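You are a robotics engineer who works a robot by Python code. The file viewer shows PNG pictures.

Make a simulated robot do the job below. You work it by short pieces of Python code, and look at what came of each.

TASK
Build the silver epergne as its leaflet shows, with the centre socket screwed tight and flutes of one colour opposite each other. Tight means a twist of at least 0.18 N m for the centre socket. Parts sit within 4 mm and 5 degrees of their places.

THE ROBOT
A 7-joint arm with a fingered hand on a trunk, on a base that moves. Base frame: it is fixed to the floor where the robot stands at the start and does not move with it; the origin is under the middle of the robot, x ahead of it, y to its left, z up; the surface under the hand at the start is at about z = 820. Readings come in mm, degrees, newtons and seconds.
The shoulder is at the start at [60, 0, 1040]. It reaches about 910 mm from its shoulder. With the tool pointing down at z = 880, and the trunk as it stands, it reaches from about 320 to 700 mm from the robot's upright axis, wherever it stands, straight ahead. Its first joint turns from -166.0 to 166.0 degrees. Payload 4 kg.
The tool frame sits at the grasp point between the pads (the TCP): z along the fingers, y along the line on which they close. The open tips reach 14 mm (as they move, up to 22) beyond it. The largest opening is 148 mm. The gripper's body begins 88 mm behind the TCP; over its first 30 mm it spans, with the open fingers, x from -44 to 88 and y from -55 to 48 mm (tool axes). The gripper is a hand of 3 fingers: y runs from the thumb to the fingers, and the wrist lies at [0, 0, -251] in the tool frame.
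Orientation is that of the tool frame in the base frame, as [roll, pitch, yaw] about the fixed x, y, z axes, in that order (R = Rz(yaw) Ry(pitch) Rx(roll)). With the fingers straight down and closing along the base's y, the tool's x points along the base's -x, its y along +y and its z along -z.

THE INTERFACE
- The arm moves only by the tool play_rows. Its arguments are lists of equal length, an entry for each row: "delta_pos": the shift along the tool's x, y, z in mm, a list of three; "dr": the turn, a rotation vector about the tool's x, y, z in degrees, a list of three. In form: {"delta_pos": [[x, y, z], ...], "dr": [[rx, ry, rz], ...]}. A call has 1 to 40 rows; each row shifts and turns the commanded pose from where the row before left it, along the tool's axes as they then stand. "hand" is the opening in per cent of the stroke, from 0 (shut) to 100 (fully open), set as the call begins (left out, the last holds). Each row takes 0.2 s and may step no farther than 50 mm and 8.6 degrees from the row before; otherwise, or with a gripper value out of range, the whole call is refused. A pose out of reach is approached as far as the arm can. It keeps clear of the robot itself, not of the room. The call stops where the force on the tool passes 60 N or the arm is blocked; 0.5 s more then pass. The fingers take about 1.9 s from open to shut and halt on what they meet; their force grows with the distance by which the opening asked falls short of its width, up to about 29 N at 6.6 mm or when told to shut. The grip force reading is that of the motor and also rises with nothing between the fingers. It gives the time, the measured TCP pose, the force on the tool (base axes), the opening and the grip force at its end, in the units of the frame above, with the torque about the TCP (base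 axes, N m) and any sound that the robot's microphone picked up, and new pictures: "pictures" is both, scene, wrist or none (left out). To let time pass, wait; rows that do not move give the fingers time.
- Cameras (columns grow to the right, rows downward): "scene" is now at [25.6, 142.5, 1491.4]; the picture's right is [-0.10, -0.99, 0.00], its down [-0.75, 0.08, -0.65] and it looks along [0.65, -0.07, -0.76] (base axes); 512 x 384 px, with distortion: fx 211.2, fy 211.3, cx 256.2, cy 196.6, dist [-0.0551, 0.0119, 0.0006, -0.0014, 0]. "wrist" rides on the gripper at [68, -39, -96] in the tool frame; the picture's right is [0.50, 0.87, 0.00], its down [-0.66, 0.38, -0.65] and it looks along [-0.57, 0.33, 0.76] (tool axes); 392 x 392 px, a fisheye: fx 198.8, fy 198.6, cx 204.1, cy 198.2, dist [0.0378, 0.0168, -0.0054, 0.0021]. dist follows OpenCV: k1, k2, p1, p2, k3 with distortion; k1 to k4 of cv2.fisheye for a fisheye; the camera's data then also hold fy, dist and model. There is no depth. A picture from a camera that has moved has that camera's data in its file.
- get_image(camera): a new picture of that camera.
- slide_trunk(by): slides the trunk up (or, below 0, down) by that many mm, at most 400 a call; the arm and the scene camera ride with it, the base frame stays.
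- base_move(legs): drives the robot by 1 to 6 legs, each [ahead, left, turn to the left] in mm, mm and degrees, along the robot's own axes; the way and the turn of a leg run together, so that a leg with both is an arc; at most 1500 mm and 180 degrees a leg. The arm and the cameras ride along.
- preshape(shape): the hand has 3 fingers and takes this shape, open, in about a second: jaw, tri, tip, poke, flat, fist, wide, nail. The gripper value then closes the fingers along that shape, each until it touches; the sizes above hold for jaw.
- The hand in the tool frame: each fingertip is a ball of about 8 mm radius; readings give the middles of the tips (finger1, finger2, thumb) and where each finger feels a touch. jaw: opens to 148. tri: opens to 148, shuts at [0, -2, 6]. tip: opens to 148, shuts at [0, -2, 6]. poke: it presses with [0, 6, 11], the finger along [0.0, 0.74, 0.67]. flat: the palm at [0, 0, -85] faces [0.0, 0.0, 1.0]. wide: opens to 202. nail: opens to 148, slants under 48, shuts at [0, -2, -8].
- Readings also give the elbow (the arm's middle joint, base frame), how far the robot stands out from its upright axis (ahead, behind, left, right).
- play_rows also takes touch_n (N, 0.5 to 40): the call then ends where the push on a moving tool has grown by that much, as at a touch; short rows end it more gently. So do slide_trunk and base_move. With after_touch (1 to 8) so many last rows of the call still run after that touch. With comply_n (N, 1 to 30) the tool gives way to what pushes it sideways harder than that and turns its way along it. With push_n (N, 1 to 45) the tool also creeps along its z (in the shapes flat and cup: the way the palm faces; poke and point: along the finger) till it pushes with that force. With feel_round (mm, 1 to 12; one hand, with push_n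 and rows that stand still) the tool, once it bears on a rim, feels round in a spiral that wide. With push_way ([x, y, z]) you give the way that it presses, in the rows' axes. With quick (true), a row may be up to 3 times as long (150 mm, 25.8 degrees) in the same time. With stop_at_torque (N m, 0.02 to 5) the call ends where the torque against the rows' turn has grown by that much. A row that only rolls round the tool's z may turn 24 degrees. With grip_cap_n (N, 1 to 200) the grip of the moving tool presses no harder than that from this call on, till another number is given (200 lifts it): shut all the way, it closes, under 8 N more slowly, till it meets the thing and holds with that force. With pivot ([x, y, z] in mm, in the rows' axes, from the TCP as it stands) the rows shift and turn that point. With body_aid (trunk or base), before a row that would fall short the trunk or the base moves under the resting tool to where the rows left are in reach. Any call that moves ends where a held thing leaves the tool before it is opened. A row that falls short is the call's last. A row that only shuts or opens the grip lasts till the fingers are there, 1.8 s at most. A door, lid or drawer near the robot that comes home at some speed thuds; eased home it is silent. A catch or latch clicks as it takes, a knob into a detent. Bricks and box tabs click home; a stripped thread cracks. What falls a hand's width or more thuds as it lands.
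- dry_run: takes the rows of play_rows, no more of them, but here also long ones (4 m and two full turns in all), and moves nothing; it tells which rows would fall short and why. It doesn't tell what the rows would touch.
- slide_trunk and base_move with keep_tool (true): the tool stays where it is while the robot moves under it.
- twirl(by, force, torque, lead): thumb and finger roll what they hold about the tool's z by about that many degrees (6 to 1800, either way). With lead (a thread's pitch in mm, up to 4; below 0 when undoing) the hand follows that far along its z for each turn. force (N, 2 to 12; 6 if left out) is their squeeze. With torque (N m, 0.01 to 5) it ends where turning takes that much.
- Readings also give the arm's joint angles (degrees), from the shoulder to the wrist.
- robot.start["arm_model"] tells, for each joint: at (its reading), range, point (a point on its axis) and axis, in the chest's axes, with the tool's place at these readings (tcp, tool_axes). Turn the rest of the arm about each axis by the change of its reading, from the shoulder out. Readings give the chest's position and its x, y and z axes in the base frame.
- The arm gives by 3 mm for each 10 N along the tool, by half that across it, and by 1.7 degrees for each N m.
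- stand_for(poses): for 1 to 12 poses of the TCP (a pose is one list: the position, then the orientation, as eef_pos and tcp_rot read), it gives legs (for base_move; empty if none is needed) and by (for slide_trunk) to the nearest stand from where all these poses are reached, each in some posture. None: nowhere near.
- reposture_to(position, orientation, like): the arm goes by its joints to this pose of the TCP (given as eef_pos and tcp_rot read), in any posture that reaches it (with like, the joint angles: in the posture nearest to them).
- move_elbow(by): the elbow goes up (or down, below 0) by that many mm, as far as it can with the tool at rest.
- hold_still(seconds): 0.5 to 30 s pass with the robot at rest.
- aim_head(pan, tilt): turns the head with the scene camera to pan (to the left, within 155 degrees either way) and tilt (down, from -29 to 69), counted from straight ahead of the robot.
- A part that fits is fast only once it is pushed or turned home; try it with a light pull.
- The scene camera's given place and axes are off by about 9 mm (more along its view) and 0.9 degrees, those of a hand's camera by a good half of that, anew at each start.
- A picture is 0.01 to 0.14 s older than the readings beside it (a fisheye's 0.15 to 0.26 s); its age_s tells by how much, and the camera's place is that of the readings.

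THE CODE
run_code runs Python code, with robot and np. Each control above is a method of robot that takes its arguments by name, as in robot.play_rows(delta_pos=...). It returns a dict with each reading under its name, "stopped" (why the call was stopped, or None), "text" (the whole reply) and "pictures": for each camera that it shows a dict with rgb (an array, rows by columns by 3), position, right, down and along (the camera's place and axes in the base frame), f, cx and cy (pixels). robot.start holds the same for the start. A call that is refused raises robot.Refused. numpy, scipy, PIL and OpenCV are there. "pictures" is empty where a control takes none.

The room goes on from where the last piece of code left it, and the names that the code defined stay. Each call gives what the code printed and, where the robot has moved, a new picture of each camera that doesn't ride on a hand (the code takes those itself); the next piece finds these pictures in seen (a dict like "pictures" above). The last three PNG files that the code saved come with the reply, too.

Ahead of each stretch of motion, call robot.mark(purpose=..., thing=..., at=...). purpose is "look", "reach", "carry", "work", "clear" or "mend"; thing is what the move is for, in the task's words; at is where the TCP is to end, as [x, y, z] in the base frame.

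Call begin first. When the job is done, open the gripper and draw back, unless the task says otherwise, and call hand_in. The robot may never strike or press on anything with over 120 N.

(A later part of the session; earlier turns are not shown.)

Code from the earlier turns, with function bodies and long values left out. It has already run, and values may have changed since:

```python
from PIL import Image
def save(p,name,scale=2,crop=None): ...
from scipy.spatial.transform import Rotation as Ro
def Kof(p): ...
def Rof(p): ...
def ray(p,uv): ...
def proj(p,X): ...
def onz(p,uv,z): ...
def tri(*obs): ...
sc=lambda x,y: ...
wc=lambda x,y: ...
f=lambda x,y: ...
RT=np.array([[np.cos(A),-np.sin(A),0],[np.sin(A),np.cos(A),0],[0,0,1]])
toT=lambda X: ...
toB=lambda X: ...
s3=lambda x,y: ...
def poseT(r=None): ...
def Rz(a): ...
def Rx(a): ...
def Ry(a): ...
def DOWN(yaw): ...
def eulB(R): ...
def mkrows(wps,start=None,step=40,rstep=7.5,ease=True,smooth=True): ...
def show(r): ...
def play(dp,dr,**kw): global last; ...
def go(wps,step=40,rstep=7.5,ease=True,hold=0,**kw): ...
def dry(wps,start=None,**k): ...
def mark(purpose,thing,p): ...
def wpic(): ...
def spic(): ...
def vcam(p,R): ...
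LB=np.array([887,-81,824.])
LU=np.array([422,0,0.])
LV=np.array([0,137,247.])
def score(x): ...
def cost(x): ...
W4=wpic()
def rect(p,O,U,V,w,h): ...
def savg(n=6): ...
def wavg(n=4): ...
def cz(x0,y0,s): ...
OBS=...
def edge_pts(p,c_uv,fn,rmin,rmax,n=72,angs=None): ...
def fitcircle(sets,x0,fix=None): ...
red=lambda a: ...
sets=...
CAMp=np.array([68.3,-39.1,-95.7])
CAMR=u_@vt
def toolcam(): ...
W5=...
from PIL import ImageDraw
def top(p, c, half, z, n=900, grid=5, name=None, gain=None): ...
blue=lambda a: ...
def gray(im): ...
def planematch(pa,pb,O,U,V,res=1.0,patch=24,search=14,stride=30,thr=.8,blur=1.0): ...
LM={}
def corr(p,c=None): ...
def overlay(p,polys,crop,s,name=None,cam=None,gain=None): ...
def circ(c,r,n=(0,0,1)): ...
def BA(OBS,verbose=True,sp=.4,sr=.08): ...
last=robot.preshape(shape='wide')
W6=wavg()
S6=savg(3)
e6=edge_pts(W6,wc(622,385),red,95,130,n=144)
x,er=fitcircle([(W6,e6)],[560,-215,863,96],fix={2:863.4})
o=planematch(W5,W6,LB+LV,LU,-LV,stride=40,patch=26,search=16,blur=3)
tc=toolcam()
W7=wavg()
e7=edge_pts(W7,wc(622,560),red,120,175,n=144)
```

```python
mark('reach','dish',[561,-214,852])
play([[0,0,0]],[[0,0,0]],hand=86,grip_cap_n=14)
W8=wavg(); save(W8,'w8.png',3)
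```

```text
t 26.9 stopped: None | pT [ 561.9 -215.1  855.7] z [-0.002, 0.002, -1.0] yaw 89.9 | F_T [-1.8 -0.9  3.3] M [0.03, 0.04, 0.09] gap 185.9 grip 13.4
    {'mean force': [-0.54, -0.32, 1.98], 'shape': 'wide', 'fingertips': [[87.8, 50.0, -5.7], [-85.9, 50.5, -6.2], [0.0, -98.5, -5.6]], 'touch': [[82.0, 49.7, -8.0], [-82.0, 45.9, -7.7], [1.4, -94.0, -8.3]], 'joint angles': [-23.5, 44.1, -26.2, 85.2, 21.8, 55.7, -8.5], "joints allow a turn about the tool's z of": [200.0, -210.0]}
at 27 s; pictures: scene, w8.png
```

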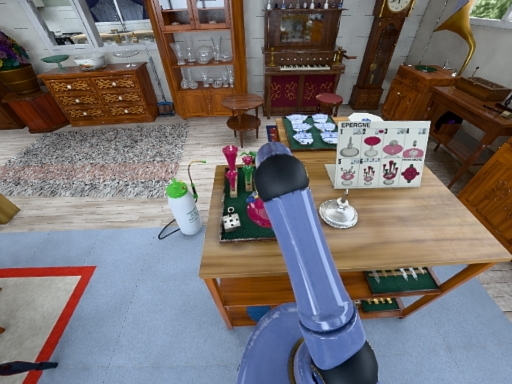

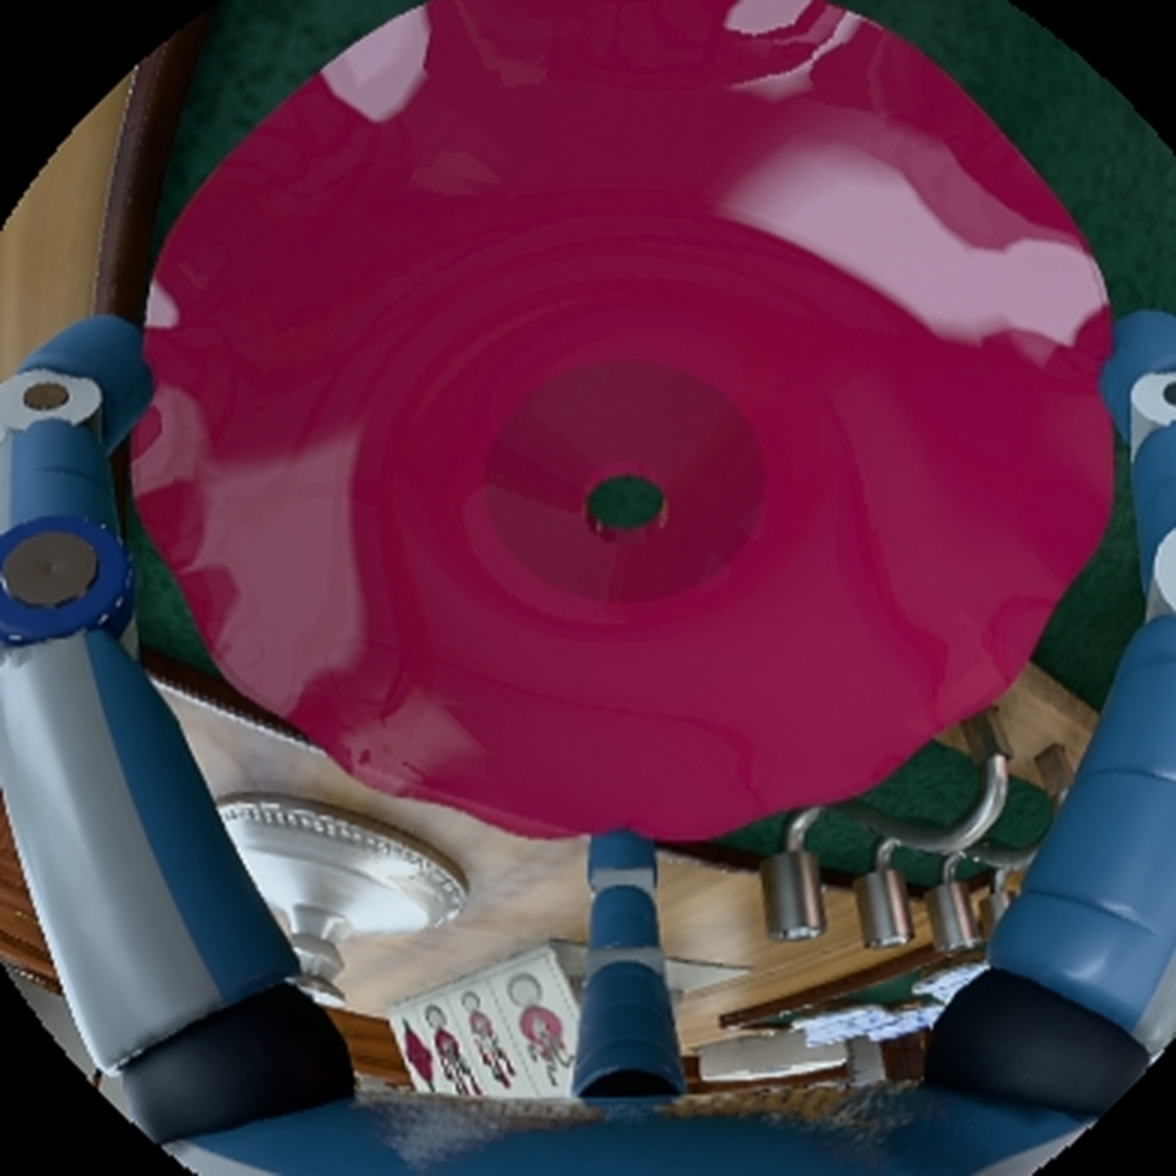

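```python
def camtool(p):
    R=RT.T@Rof(p)@CAMR.T; return toT(p['position'])-R@CAMp,R
for p in (W4,W5,W6,W7,W8):
    a,R=camtool(p); b,R2=p['tool']; print(a,b,a-b,np.round(Ro.from_matrix(R@DOWN(90).T).as_rotvec(degrees=True),2).tolist(),np.round(Ro.from_matrix(R2@DOWN(90).T).as_rotvec(degrees=True),2).tolist())
am=robot.start['arm_model']
def FK(r):
    q=np.array(r['joint angles'])-am['at']; R=np.eye(3); t=np.zeros(3)
    for i in range(7):
        Ri=Ro.from_rotvec(np.array(am['axis'][i])/np.linalg.norm(am['axis'][i])*q[i],degrees=True).as_matrix(); pi=np.array(am['point'][i])
        t=t+R@(pi-Ri@pi); R=R@Ri
    C=np.array(r['chest axes']).T
    return toT(C@(R@am['tcp']+t)+r['chest position']), RT.T@C@R@np.array(am['tool_axes']).T
print(FK(last)[0], last['chest position'])
for i in range(3):
    q=wpic(); print(camtool(q)[0])
```

```text
[1067.1 -164.8 1061.5] [1066.8 -164.3 1060.9] [ 0.3 -0.5  0.6] [12.69, -51.4, 90.6] [12.79, -51.45, 90.57]
[ 843.1 -234.4 1020.1] [ 844.9 -232.3 1019.4] [-1.7 -2.1  0.7] [0.48, -0.25, -0.29] [0.4, -0.2, -0.2]
[ 560.7 -216.6  907.3] [ 557.6 -215.7  905.9] [ 3.1 -1.   1.4] [-0.15, -0.17, 0.1] [-0.1, -0.2, 0.2]
[ 562.6 -214.1  853.5] [ 561.1 -214.   852.3] [ 1.5 -0.2  1.2] [-0.1, -0.2, 0.18] [-0.1, -0.2, 0.2]
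[ 562.4 -216.   855.2] [ 561.9 -215.1  855.7] [ 0.5 -0.9 -0.5] [0.14, -0.07, -0.1] [0.1, 0.1, -0.1]
[ 562.3 -215.1  855.2] [839.3, -572.2, 1040.4]
[ 562.4 -216.   855.2]
[ 562.4 -216.   855.2]
[ 562.4 -216.   855.2]
at 27 s; pictures: none, as the robot has not moved
```

```python
CMD=[np.array([561.9,-214.7,854.2]),DOWN(90)]
def meas(r=None):
    r=r or last; a,Ra=poseT(r); b,Rb=FK(r)
    return (a+b)/2, Ro.from_matrix([Ra,Rb]).mean().as_matrix()
def resync(w=1.):
    p,R=meas(); CMD[0]=CMD[0]+w*(p-CMD[0]); CMD[1]=Ro.from_rotvec(w*Ro.from_matrix(R@CMD[1].T).as_rotvec()).as_matrix()@CMD[1]
def play(dp,dr,**kw):
    global last
    last=robot.play_rows(delta_pos=dp,dr=dr,**kw); show(last)
    p,R=CMD[0].copy(),CMD[1].copy()
    for a,b in zip(dp,dr): p=p+R@np.array(a,float); R=R@Ro.from_rotvec(b,degrees=True).as_matrix()
    CMD[0],CMD[1]=p,R
    m,Rm=meas(); print('    cmd',p,'meas-cmd',m-p,np.round(Ro.from_matrix(Rm@R.T).as_rotvec(degrees=True),2).tolist())
    if last['stopped'] or any(k in kw for k in('push_n','comply_n','pivot')) or np.linalg.norm(m-p)>6: resync(); print('    resynced')
    return last
def go(wps,step=40,rstep=7.5,ease=True,hold=0,**kw):
    dp,dr=mkrows(wps,start=CMD,step=step,rstep=rstep,ease=ease)
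    dp+= [[0,0,0]]*hold; dr+=[[0,0,0]]*hold
    assert len(dp)<=40,len(dp)
    return play(dp,dr,**kw)
def still(n=1,**kw): return play([[0,0,0]]*n,[[0,0,0]]*n,**kw)
AX=np.array([844.2,-234.5])
mark('carry','dish',[*AX,915])
go([([562,-215,885],None)],step=12,hold=2)
W9=wavg(2); save(W9,'w9.png',2)
```

```text
t 28.1 stopped: stopped in row 5: the held thing left the tool; the commanded pose is now the measured one | pT [ 563.5 -214.2  879. ] z [0.0, 0.002, -1.0] yaw 89.8 | F_T [0.3 0.7 0.3] M [-0.02, 0.02, 0.01] gap 167.4 grip 0.0
    {'shape': 'wide', 'fingertips': [[81.3, 47.4, -2.9], [-81.6, 46.9, -1.6], [0.0, -95.7, -2.2]], 'joint angles': [-23.8, 42.0, -26.8, 84.2, 20.6, 58.8, -7.5], "joints allow a turn about the tool's z of": [200.0, -210.0], 'stopped in row 5': 'the held thing left the tool; the commanded pose is now the measured one'}
    cmd [ 562. -215.  885.] meas-cmd [ 1.1  0.  -5.7] [0.01, -0.03, -0.21]
    resynced
at 28 s; pictures: scene, w9.png
```

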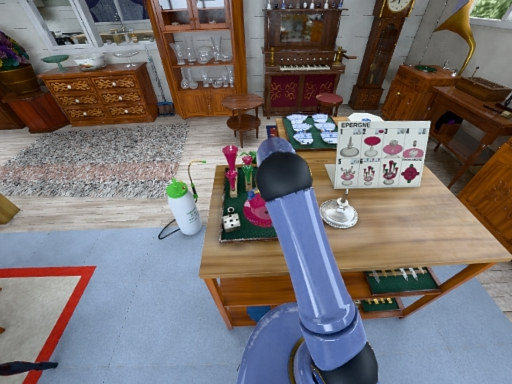

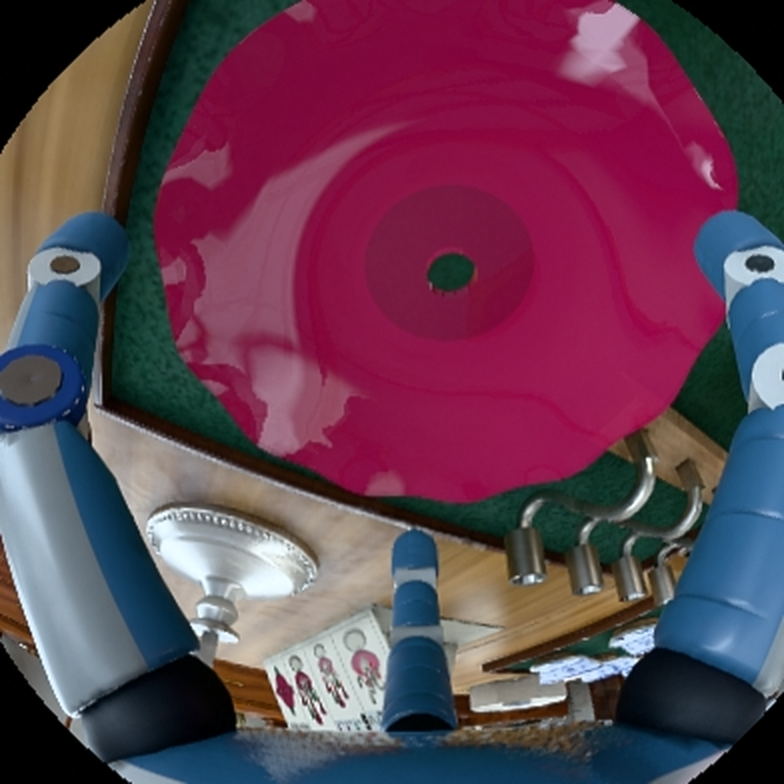

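```python
hole=toT(onz(corr(W9),(225.5,136),838.4)); print(hole)
e9=edge_pts(W9,(224,118),red,110,160,angs=np.r_[-60:-5:3,35:190:3,190:240:3])
print(fitcircle([(W9,e9)],[547,-207,866,95],fix={2:866}))
def FWD(az,pitch,thumb_down=True):
    a,p=np.radians([az,pitch]); z=np.array([np.cos(a)*np.cos(p),np.sin(a)*np.cos(p),-np.sin(p)])
    y=np.array([np.cos(a)*np.sin(p),np.sin(a)*np.sin(p),np.cos(p)])*(1 if thumb_down else -1)
    return np.c_[np.cross(y,z),y,z]
D0=hole[:2]
for az in (90,110,125):
    d=np.array([np.cos(np.radians(az)),np.sin(np.radians(az))])
    print('az',az)
    dry([([*(D0-d*30),925],FWD(az*.3+63,75)),([*(D0-d*132),892],FWD(az,35)),([*(D0-d*75),855],FWD(az,28)),([*(D0-d*75),1020],FWD(az,18)),([*(AX-d*75),1020],FWD(az,18)),([*(AX-d*75),925],FWD(az,18))],start=CMD,step=100,rstep=15)
save(W8,'a.png',12,(180,250,240,310)); 
```

```text
[ 544.4 -209.4  838.4]
(array([ 546.5, -207.3,  866. ,   96.2]), np.float64(0.8436989640768289))
az 90
11 rows: would fall short: row 4, 5, 6, 7, 8, 9, 10, 11 (row 4: joint 4 at its end (1 is at the shoulder); short by 19.0 mm and 7.0 degrees; another posture of the arm reaches the last pose; with body_aid the robot looks for a place from which the rows are in reach)
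fingertips at the last pose, as now bent (base frame): [[816.0, -47.0, 970.0], [972.0, 4.0, 970.0], [907.0, -63.0, 835.0]]
az 110
12 rows: would fall short: row 5, 6, 7, 8 (row 5: joint 4 at its end (1 is at the shoulder); short by 23.0 mm and 11.0 degrees; another posture of the arm reaches the last pose; with body_aid the robot looks for a place from which the rows are in reach)
fingertips at the last pose, as now bent (base frame): [[848.0, -62.0, 970.0], [977.0, 39.0, 970.0], [940.0, -46.0, 835.0]]
az 125
12 rows: every row is in reach
fingertips at the last pose, as now bent (base frame): [[875.0, -65.0, 970.0], [973.0, 66.0, 970.0], [959.0, -26.0, 835.0]]
at 28 s; pictures: scene, a.png
```

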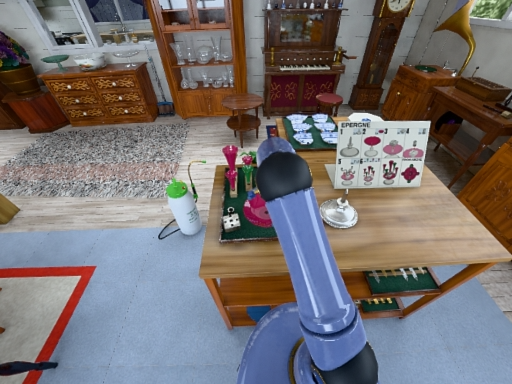

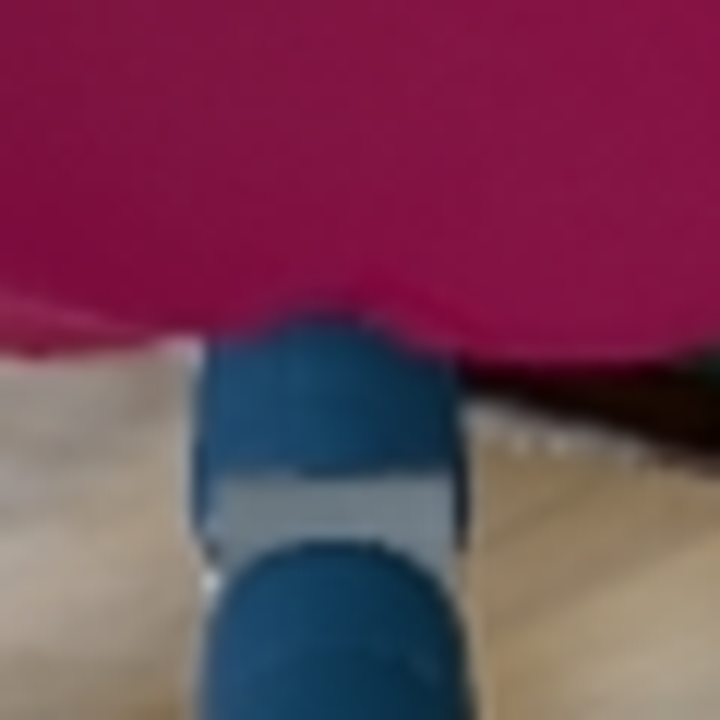

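```python
D0=np.array([545.3,-208.5]); AZ=135; dA=np.array([np.cos(np.radians(AZ)),np.sin(np.radians(AZ))])
w1=([*(D0-dA*25),930],FWD(100,80)); w2=([*(D0-dA*90),935],FWD(122,55)); w3_=([*(D0-dA*135),885],FWD(AZ,32))
d=dry([w1,w2,w3_,([*(D0-dA*75),855],FWD(AZ,24)),([*(D0-dA*75),1020],FWD(AZ,18)),([*(AX-dA*75),1020],FWD(AZ,18)),([*(AX-dA*75),925],FWD(AZ,18))],start=CMD,step=100,rstep=15)
if 'every row' in d['text']:
    mark('mend','dish',[*(D0-dA*75),855])
    go([w1,w2],hand=60); print(last['elbow'])
    last=robot.preshape(shape='jaw'); show(last)
    go([w3_],hand=22,step=25,rstep=5); print(last['elbow'])
    W10=wavg(); save(W10,'w10.png',3)
```

```text
13 rows: every row is in reach
fingertips at the last pose, as now bent (base frame): [[893.0, -63.0, 970.0], [967.0, 83.0, 970.0], [969.0, -10.0, 835.0]]
t 30.3 stopped: None | pT [ 609.2 -273.5  934.7] z [-0.302, 0.488, -0.819] yaw 122.0 | F_T [ 0.2 -0.5  0. ] M [-0.01, 0.0, 0.01] gap 116.6 grip 0.1
    {'shape': 'wide', 'fingertips': [[58.5, 33.9, 7.0], [-59.2, 32.3, 6.0], [-0.1, -68.1, 6.1]], 'joint angles': [8.9, 13.4, -1.8, 125.5, 61.0, 26.7, -94.8], "joints allow a turn about the tool's z of": [270.0, -80.0]}
    cmd [ 608.9 -272.1  935. ] meas-cmd [ 0.4 -1.4 -0.4] [0.02, -0.04, -0.11]
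[802.7, -402.3, 1360.4]
t 31.2 stopped: None | pT [ 609.3 -273.7  935. ] z [-0.303, 0.487, -0.819] yaw 121.9 | F_T [-0.7  0.1 -0.7] M [-0.02, 0.04, 0.0] gap 145.7 grip 0.1
    {'shape': 'jaw', 'fingertips': [[70.3, 41.1, 6.0], [-70.5, 41.1, 6.0], [-0.6, -80.1, 7.0]], 'joint angles': [8.8, 13.4, -1.9, 125.4, 60.8, 26.8, -94.6]}
t 33.8 stopped: None | pT [ 639.  -302.9  884.9] z [-0.598, 0.601, -0.53] yaw 135.3 | F_T [0.5 0.2 0.4] M [-0.02, 0.03, 0.05] gap 32.5 grip 0.1
    {'shape': 'jaw', 'fingertips': [[18.7, 9.9, 4.9], [-17.4, 10.4, 5.5], [0.3, -23.9, 4.8]], 'joint angles': [30.5, 29.8, 0.3, 132.2, 93.0, 54.9, -158.9], "joints allow a turn about the tool's z of": [330.0, -10.0]}
    cmd [ 640.8 -304.   885. ] meas-cmd [-1.7  0.3 -0. ] [0.11, -0.19, 0.02]
[863.9, -320.3, 1314.1]
at 34 s; pictures: scene, w10.png
```

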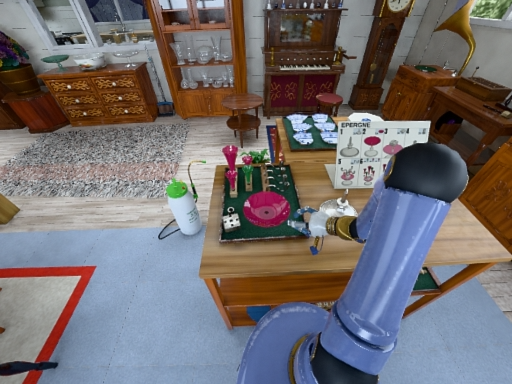

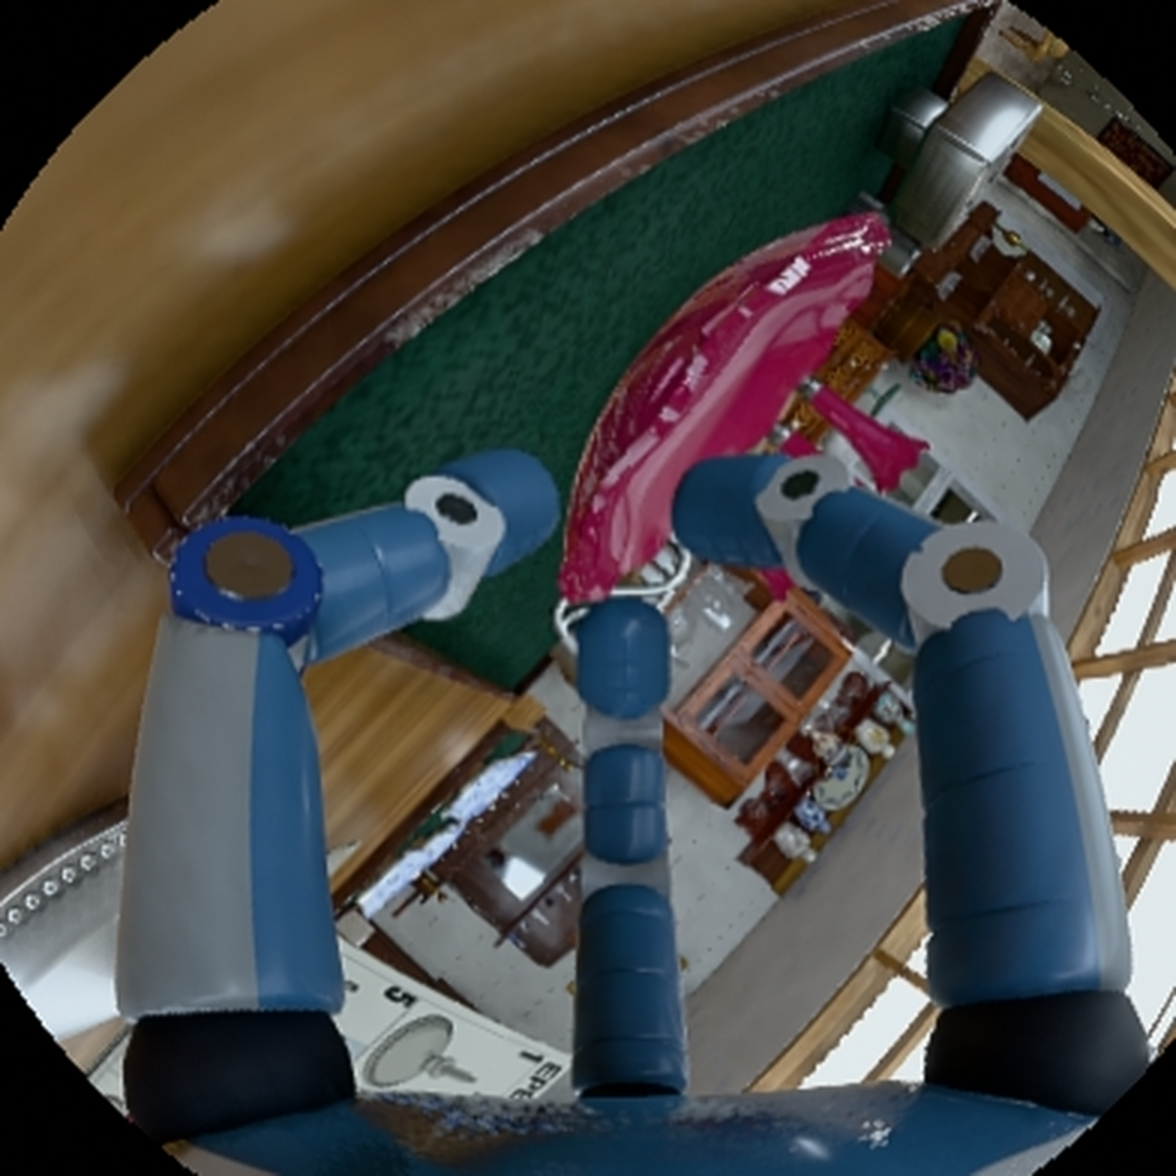

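```python
tc=toolcam()
for nm,pts in dict(open=[(187,398),(132,558)],wide=[(8,402),(5,572)],held=[(46,396),(50,568)],pinch=[(456,509),(250,566)]).items():
    o=[]
    for uv in pts:
        d=ray(tc,wc(*uv)); t=(10-tc['position'][0])/d[0]; o.append((tc['position']+t*d)[1:])
    print(nm,o,np.linalg.norm(o[0]-o[1]).round(1))
def side(p,c,halfw,z0,z1,s=6,grid=10,name=None,n=None,polys=(),gain=None):
    cp=toT(corr(p)['position']); 
    if n is None: n=np.array(c[:2])-cp[:2]
    n=np.array(n,float)/np.linalg.norm(n); rt=np.array([n[1],-n[0],0])
    O=np.array([c[0],c[1],z1])-rt*halfw
    im=rect(corr(p),O,rt*2*halfw,np.array([0,0,z0-z1]),int(2*halfw*s),int((z1-z0)*s))
    if gain: im=(255*(im/255.)**gain).astype(np.uint8)
    I=Image.fromarray(im);D=ImageDraw.Draw(I)
    for X,colr in polys:
        X=np.array(X); dd=X-cp; t=((O-cp)[:2]@n)/(dd[:,:2]@n); Y=cp+dd*t[:,None]
        D.line([(((y-O)@rt)*s,(z1-y[2])*s) for y in Y],fill=colr)
    if grid:
        for a in np.arange(np.ceil(-halfw/grid)*grid,halfw,grid):
            x=(a+halfw)*s; D.text((x+2,2),'%d'%a,fill=(255,255,0))
            for z in np.arange(np.ceil(z0/grid)*grid,z1,grid):
                y=(z1-z)*s; D.line([x-3,y,x+3,y],fill=(255,255,0)); D.line([x,y-3,x,y+3],fill=(255,255,0))
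        for z in np.arange(np.ceil(z0/grid)*grid,z1,grid): D.text((2,(z1-z)*s),'%d'%z,fill=(255,255,0))
    if name: I.save(name)
    return I
print('cam',toT(corr(W10)['position']))
side(W10,D0,130,780,920,name='a.png',gain=.7,polys=[(circ([*D0,866],95.3),'cyan'),(circ([*D0,826],28),'cyan'),(circ([*D0,845],70),'white')])
side(W10,(404,-276),70,800,920,s=8,name='b.png',gain=.7)
S10=savg(); save(S10,'c.png',9,(215,170,365,270))
```

```text
open [array([-76.6, -20.2]), array([-64.7, -50.6])] 32.7
wide [array([-96.1, -36.5]), array([-75.3, -59.2])] 30.8
held [array([-92.8, -32.4]), array([-71.5, -56.4])] 32.1
pinch [array([-32.7, -19.1]), array([-52.7, -44.9])] 32.6
cam [ 665.4 -416.3  902.5]
at 34 s; pictures: a.png, b.png, c.png
```

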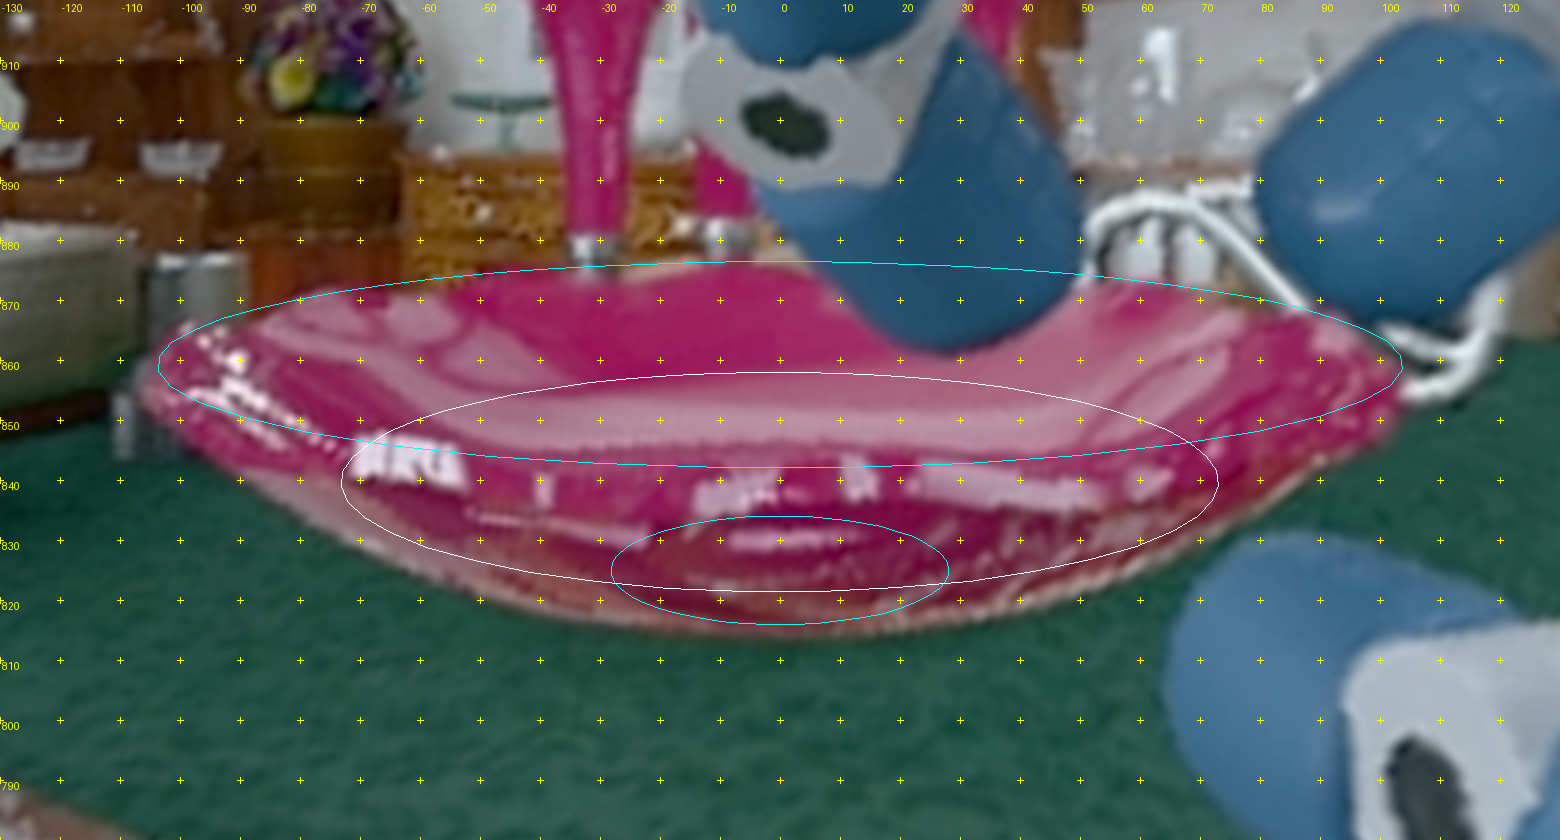

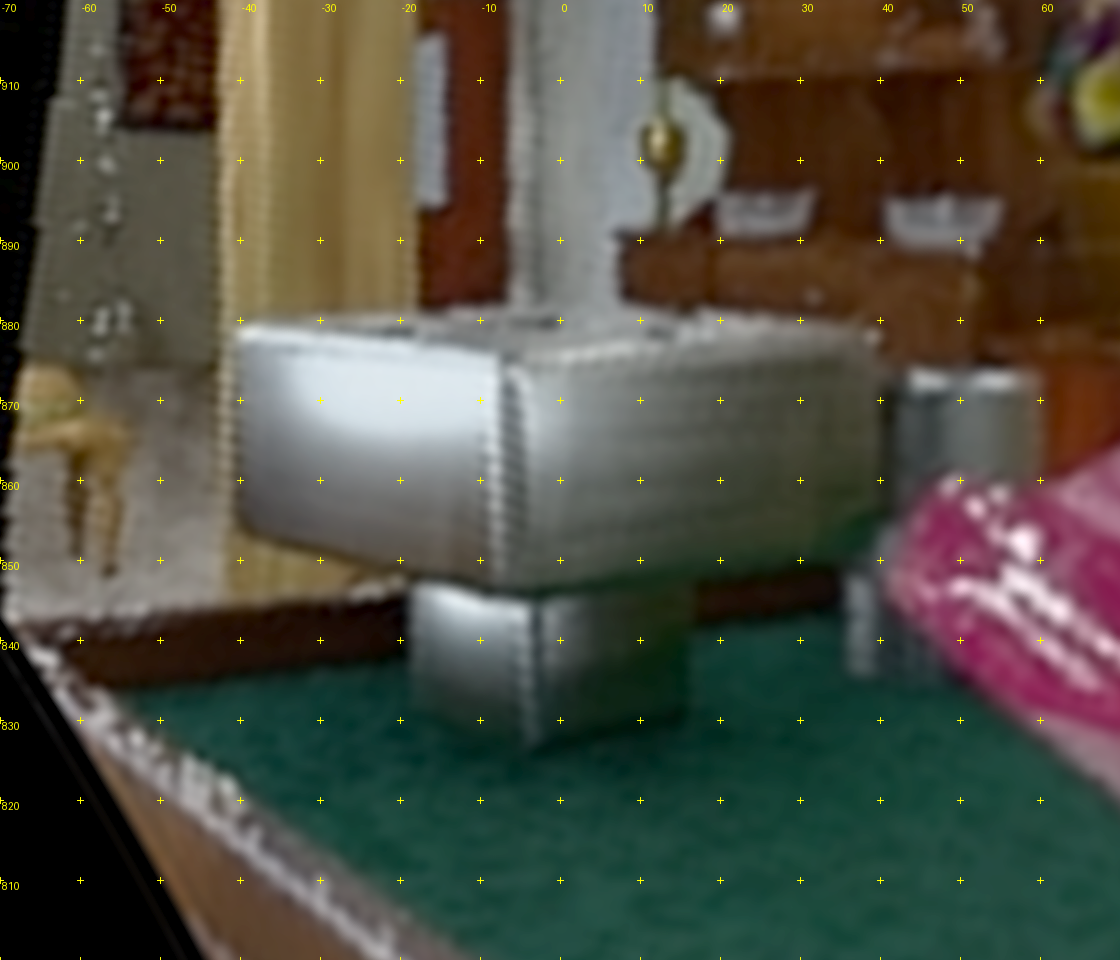

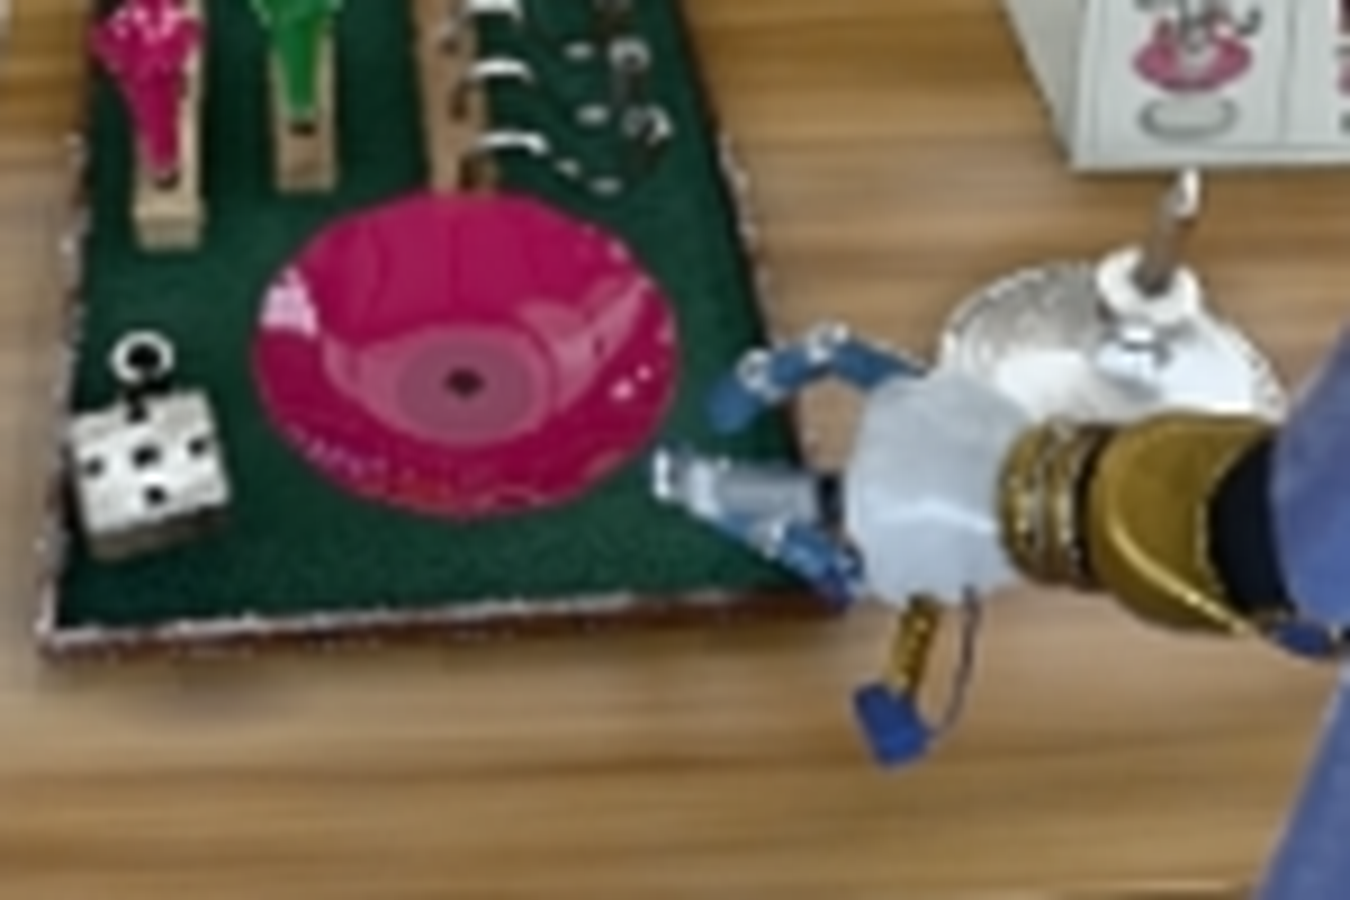

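```python
resync(.5)
D0=np.array([544.8,-209.2])
pG=[*(D0-dA*73.5),860.8]
wp=[([*(D0-dA*118),884],FWD(AZ,41)),(pG,FWD(AZ,42))]
mark('mend','dish',pG)
go(wp,step=5,rstep=3,touch_n=2.5)
W11=wavg(); save(W11,'w11.png',3); save(W11,'a.png',8,(130,110,290,250))
```

```text
t 37.1 stopped: None | pT [ 597.7 -261.4  859.5] z [-0.529, 0.524, -0.668] yaw 135.1 | F_T [0.7 0.5 0.3] M [-0.0, 0.03, 0.01] gap 32.7 grip 0.0
    {'shape': 'jaw', 'fingertips': [[20.8, 11.2, 5.9], [-21.5, 12.3, 4.8], [-0.5, -24.4, 6.4]], 'joint angles': [20.2, 30.9, 3.3, 125.8, 94.0, 40.0, -148.1], "joints allow a turn about the tool's z of": [320.0, -20.0]}
    cmd [ 596.8 -261.2  860.8] meas-cmd [ 0.7 -0.7 -0.4] [0.05, 0.17, 0.17]
at 37 s; pictures: scene, w11.png, a.png
```

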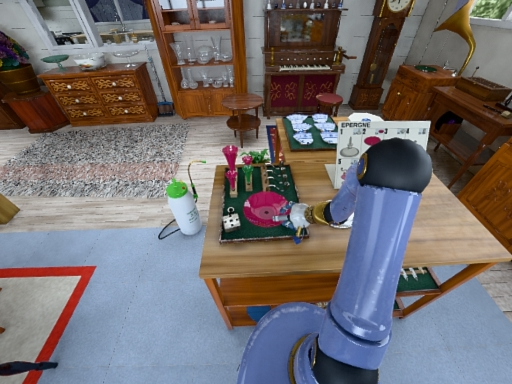

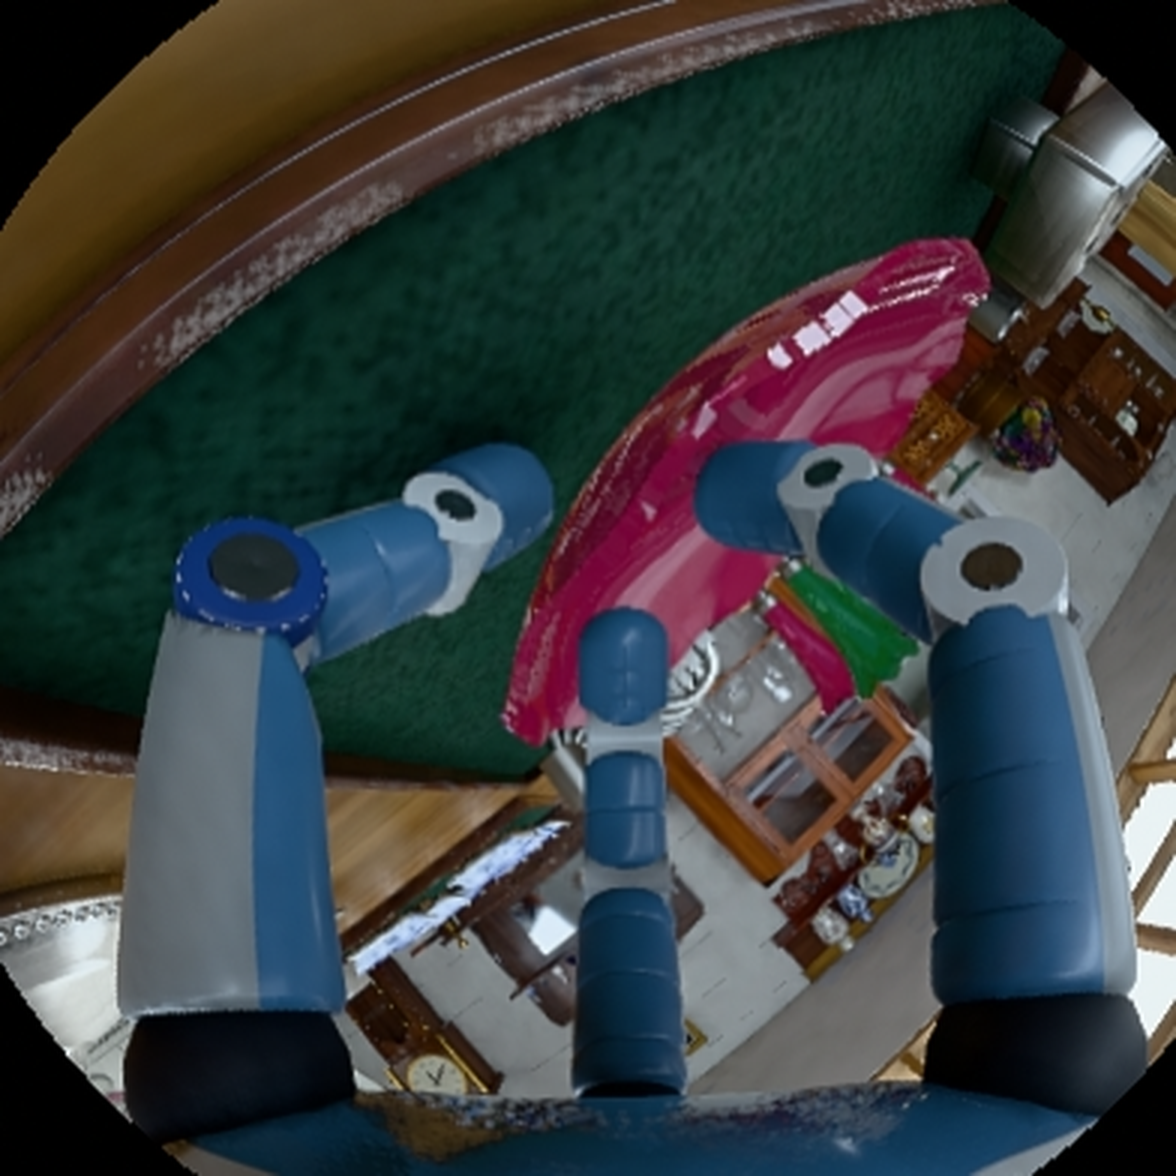

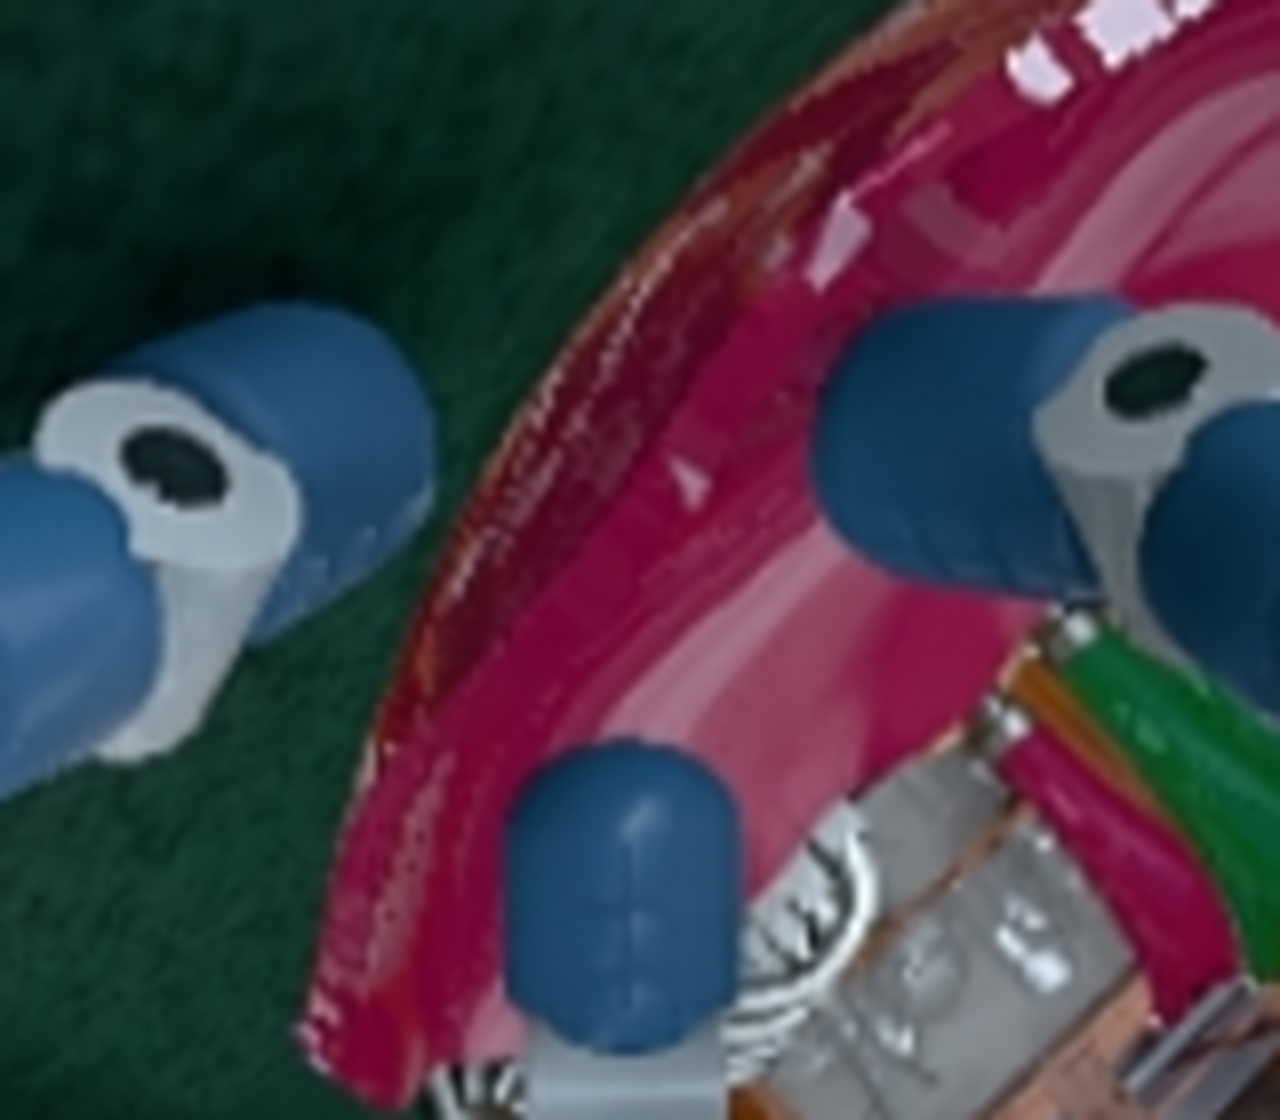

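```python
play([[0,-1.5,0],[0,-1.5,0],[0,0,0],[0,0,0],[0,0,0]],[[0,0,0]]*5,hand=0,grip_cap_n=200)
W12=wavg(); save(W12,'w12.png',3)
```

```text
t 38.6 stopped: None | pT [ 598.  -264.   857.9] z [-0.53, 0.525, -0.667] yaw 134.9 | F_T [-0.9 -0.9 -0.6] M [-0.03, 0.03, -0.01] gap 8.5 grip 0.1
    {'mean force': [-0.01, 0.27, -0.31], 'shape': 'jaw', 'fingertips': [[6.9, 3.9, 6.1], [-8.9, 4.7, 6.1], [-0.3, -14.9, 6.6]], 'touch': [None, None, [-1.5, -8.1, 4.7]], 'joint angles': [20.3, 31.2, 3.3, 126.0, 94.4, 40.1, -148.7], "joints allow a turn about the tool's z of": [320.0, -20.0]}
    cmd [ 598.2 -262.6  858.6] meas-cmd [-0.6 -1.3 -0.2] [0.01, 0.28, 0.11]
at 39 s; pictures: scene, w12.png
```

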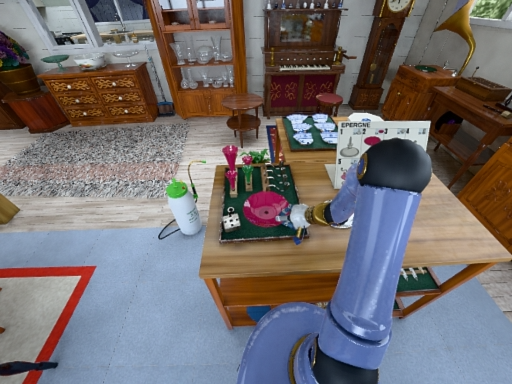

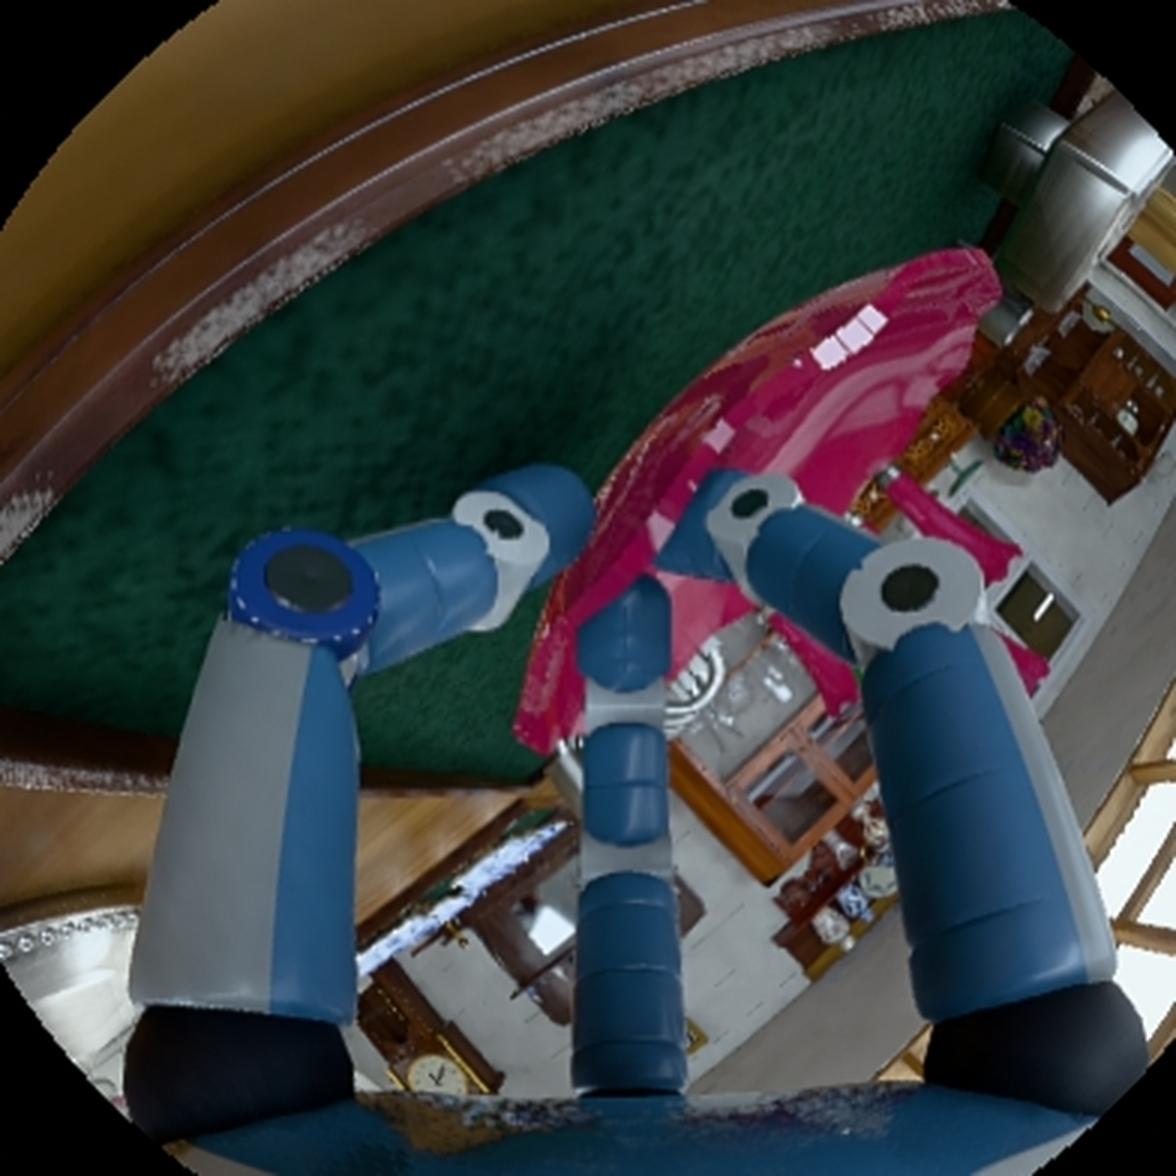

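```python
play([[0,-1.3,0.3]]*3+[[0,0,0]]*4,[[0,0,0]]*7,hand=0)
W12=wavg(); save(W12,'w12.png',3)
```

```text
t 40.1 stopped: None | pT [ 597.8 -263.1  855.7] z [-0.533, 0.529, -0.66] yaw 135.2 | F_T [-1.6  2.   5.2] M [0.2, 0.16, 0.03] gap 6.2 grip 28.9
    {'mean force': [-2.31, 1.31, 5.1], 'shape': 'jaw', 'fingertips': [[2.7, 4.3, 5.8], [-5.7, 3.5, 5.2], [0.2, -10.7, 3.9]], 'touch': [None, None, [0.6, -6.1, 3.6]], 'joint angles': [20.7, 31.7, 3.3, 126.3, 95.3, 40.7, -150.4], "joints allow a turn about the tool's z of": [320.0, -20.0]}
    cmd [ 599.6 -264.   855.1] meas-cmd [-1.6 -0.2  1. ] [0.48, 0.49, 0.22]
at 40 s; pictures: scene, w12.png
```

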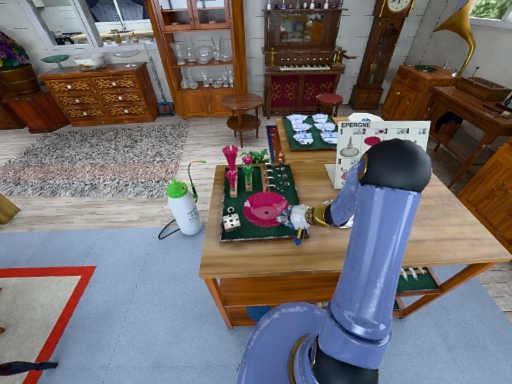

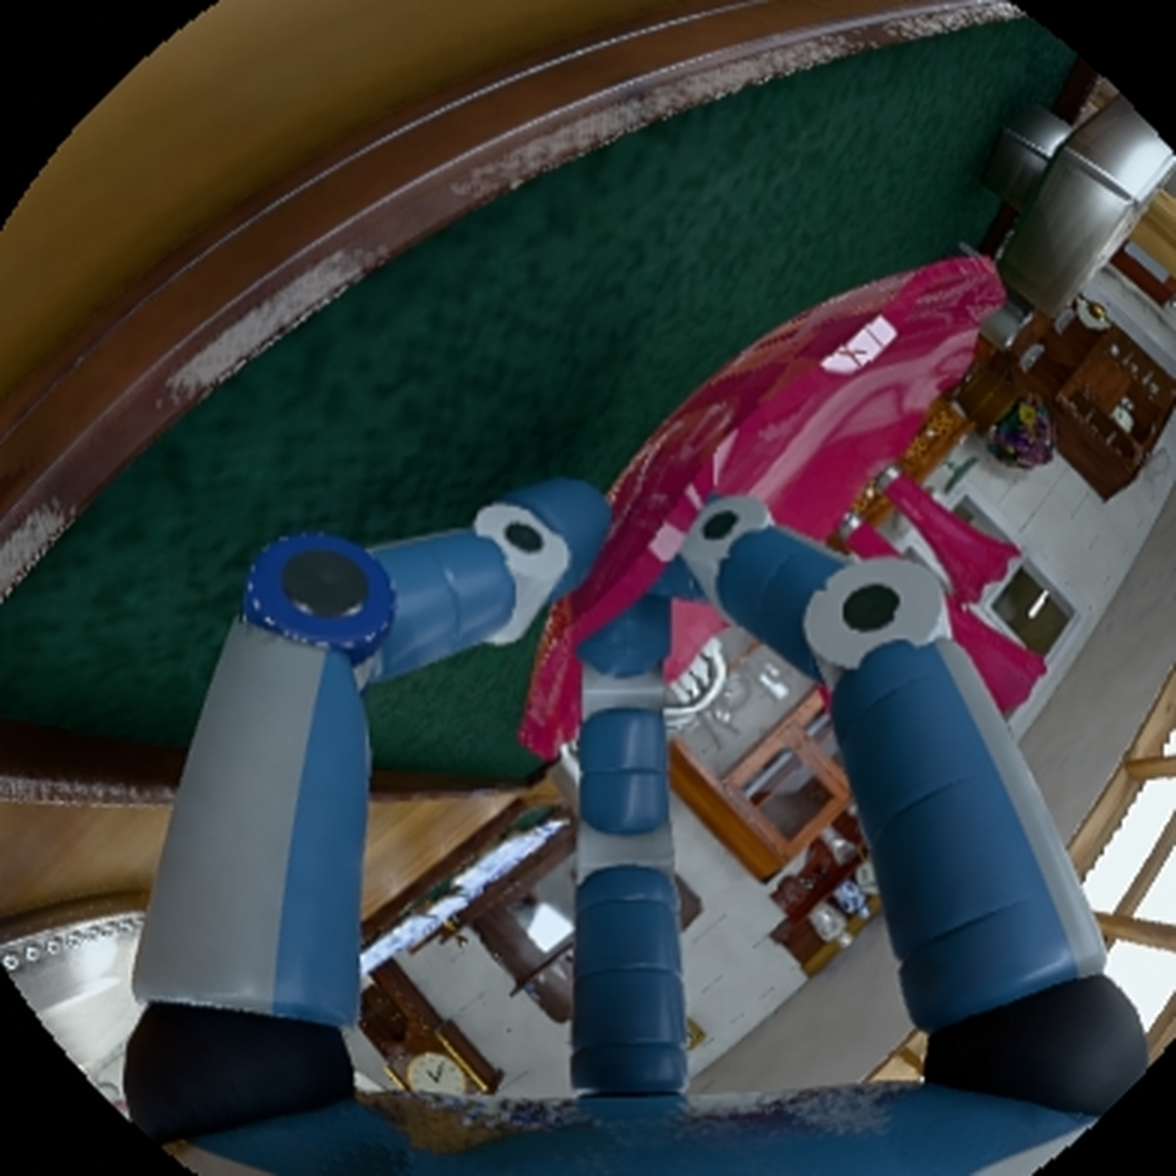

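```python
go([(CMD[0]+[0,0,22],FWD(AZ,38))],step=4,hold=4)
W13=wavg(); save(W13,'w13.png',3)
```

```text
t 42.4 stopped: None | pT [ 599.4 -263.7  876.3] z [-0.558, 0.556, -0.616] yaw 135.1 | F_T [-0.6 -0.  -1. ] M [-0.07, -0.01, -0.01] gap 5.9 grip 29.0
    {'mean force': [-0.82, 0.28, -1.22], 'shape': 'jaw', 'fingertips': [[4.2, 2.0, 4.8], [-5.9, 2.3, 4.9], [0.4, -9.8, 2.9]], 'touch': [None, None, [0.0, -5.5, 4.0]], 'joint angles': [22.3, 29.9, 3.5, 127.1, 95.5, 44.1, -150.7], "joints allow a turn about the tool's z of": [320.0, -20.0]}
    cmd [ 599.6 -264.   877.1] meas-cmd [-0.3  0.1 -0.3] [0.05, 0.06, 0.12]
at 42 s; pictures: scene, w13.png
```

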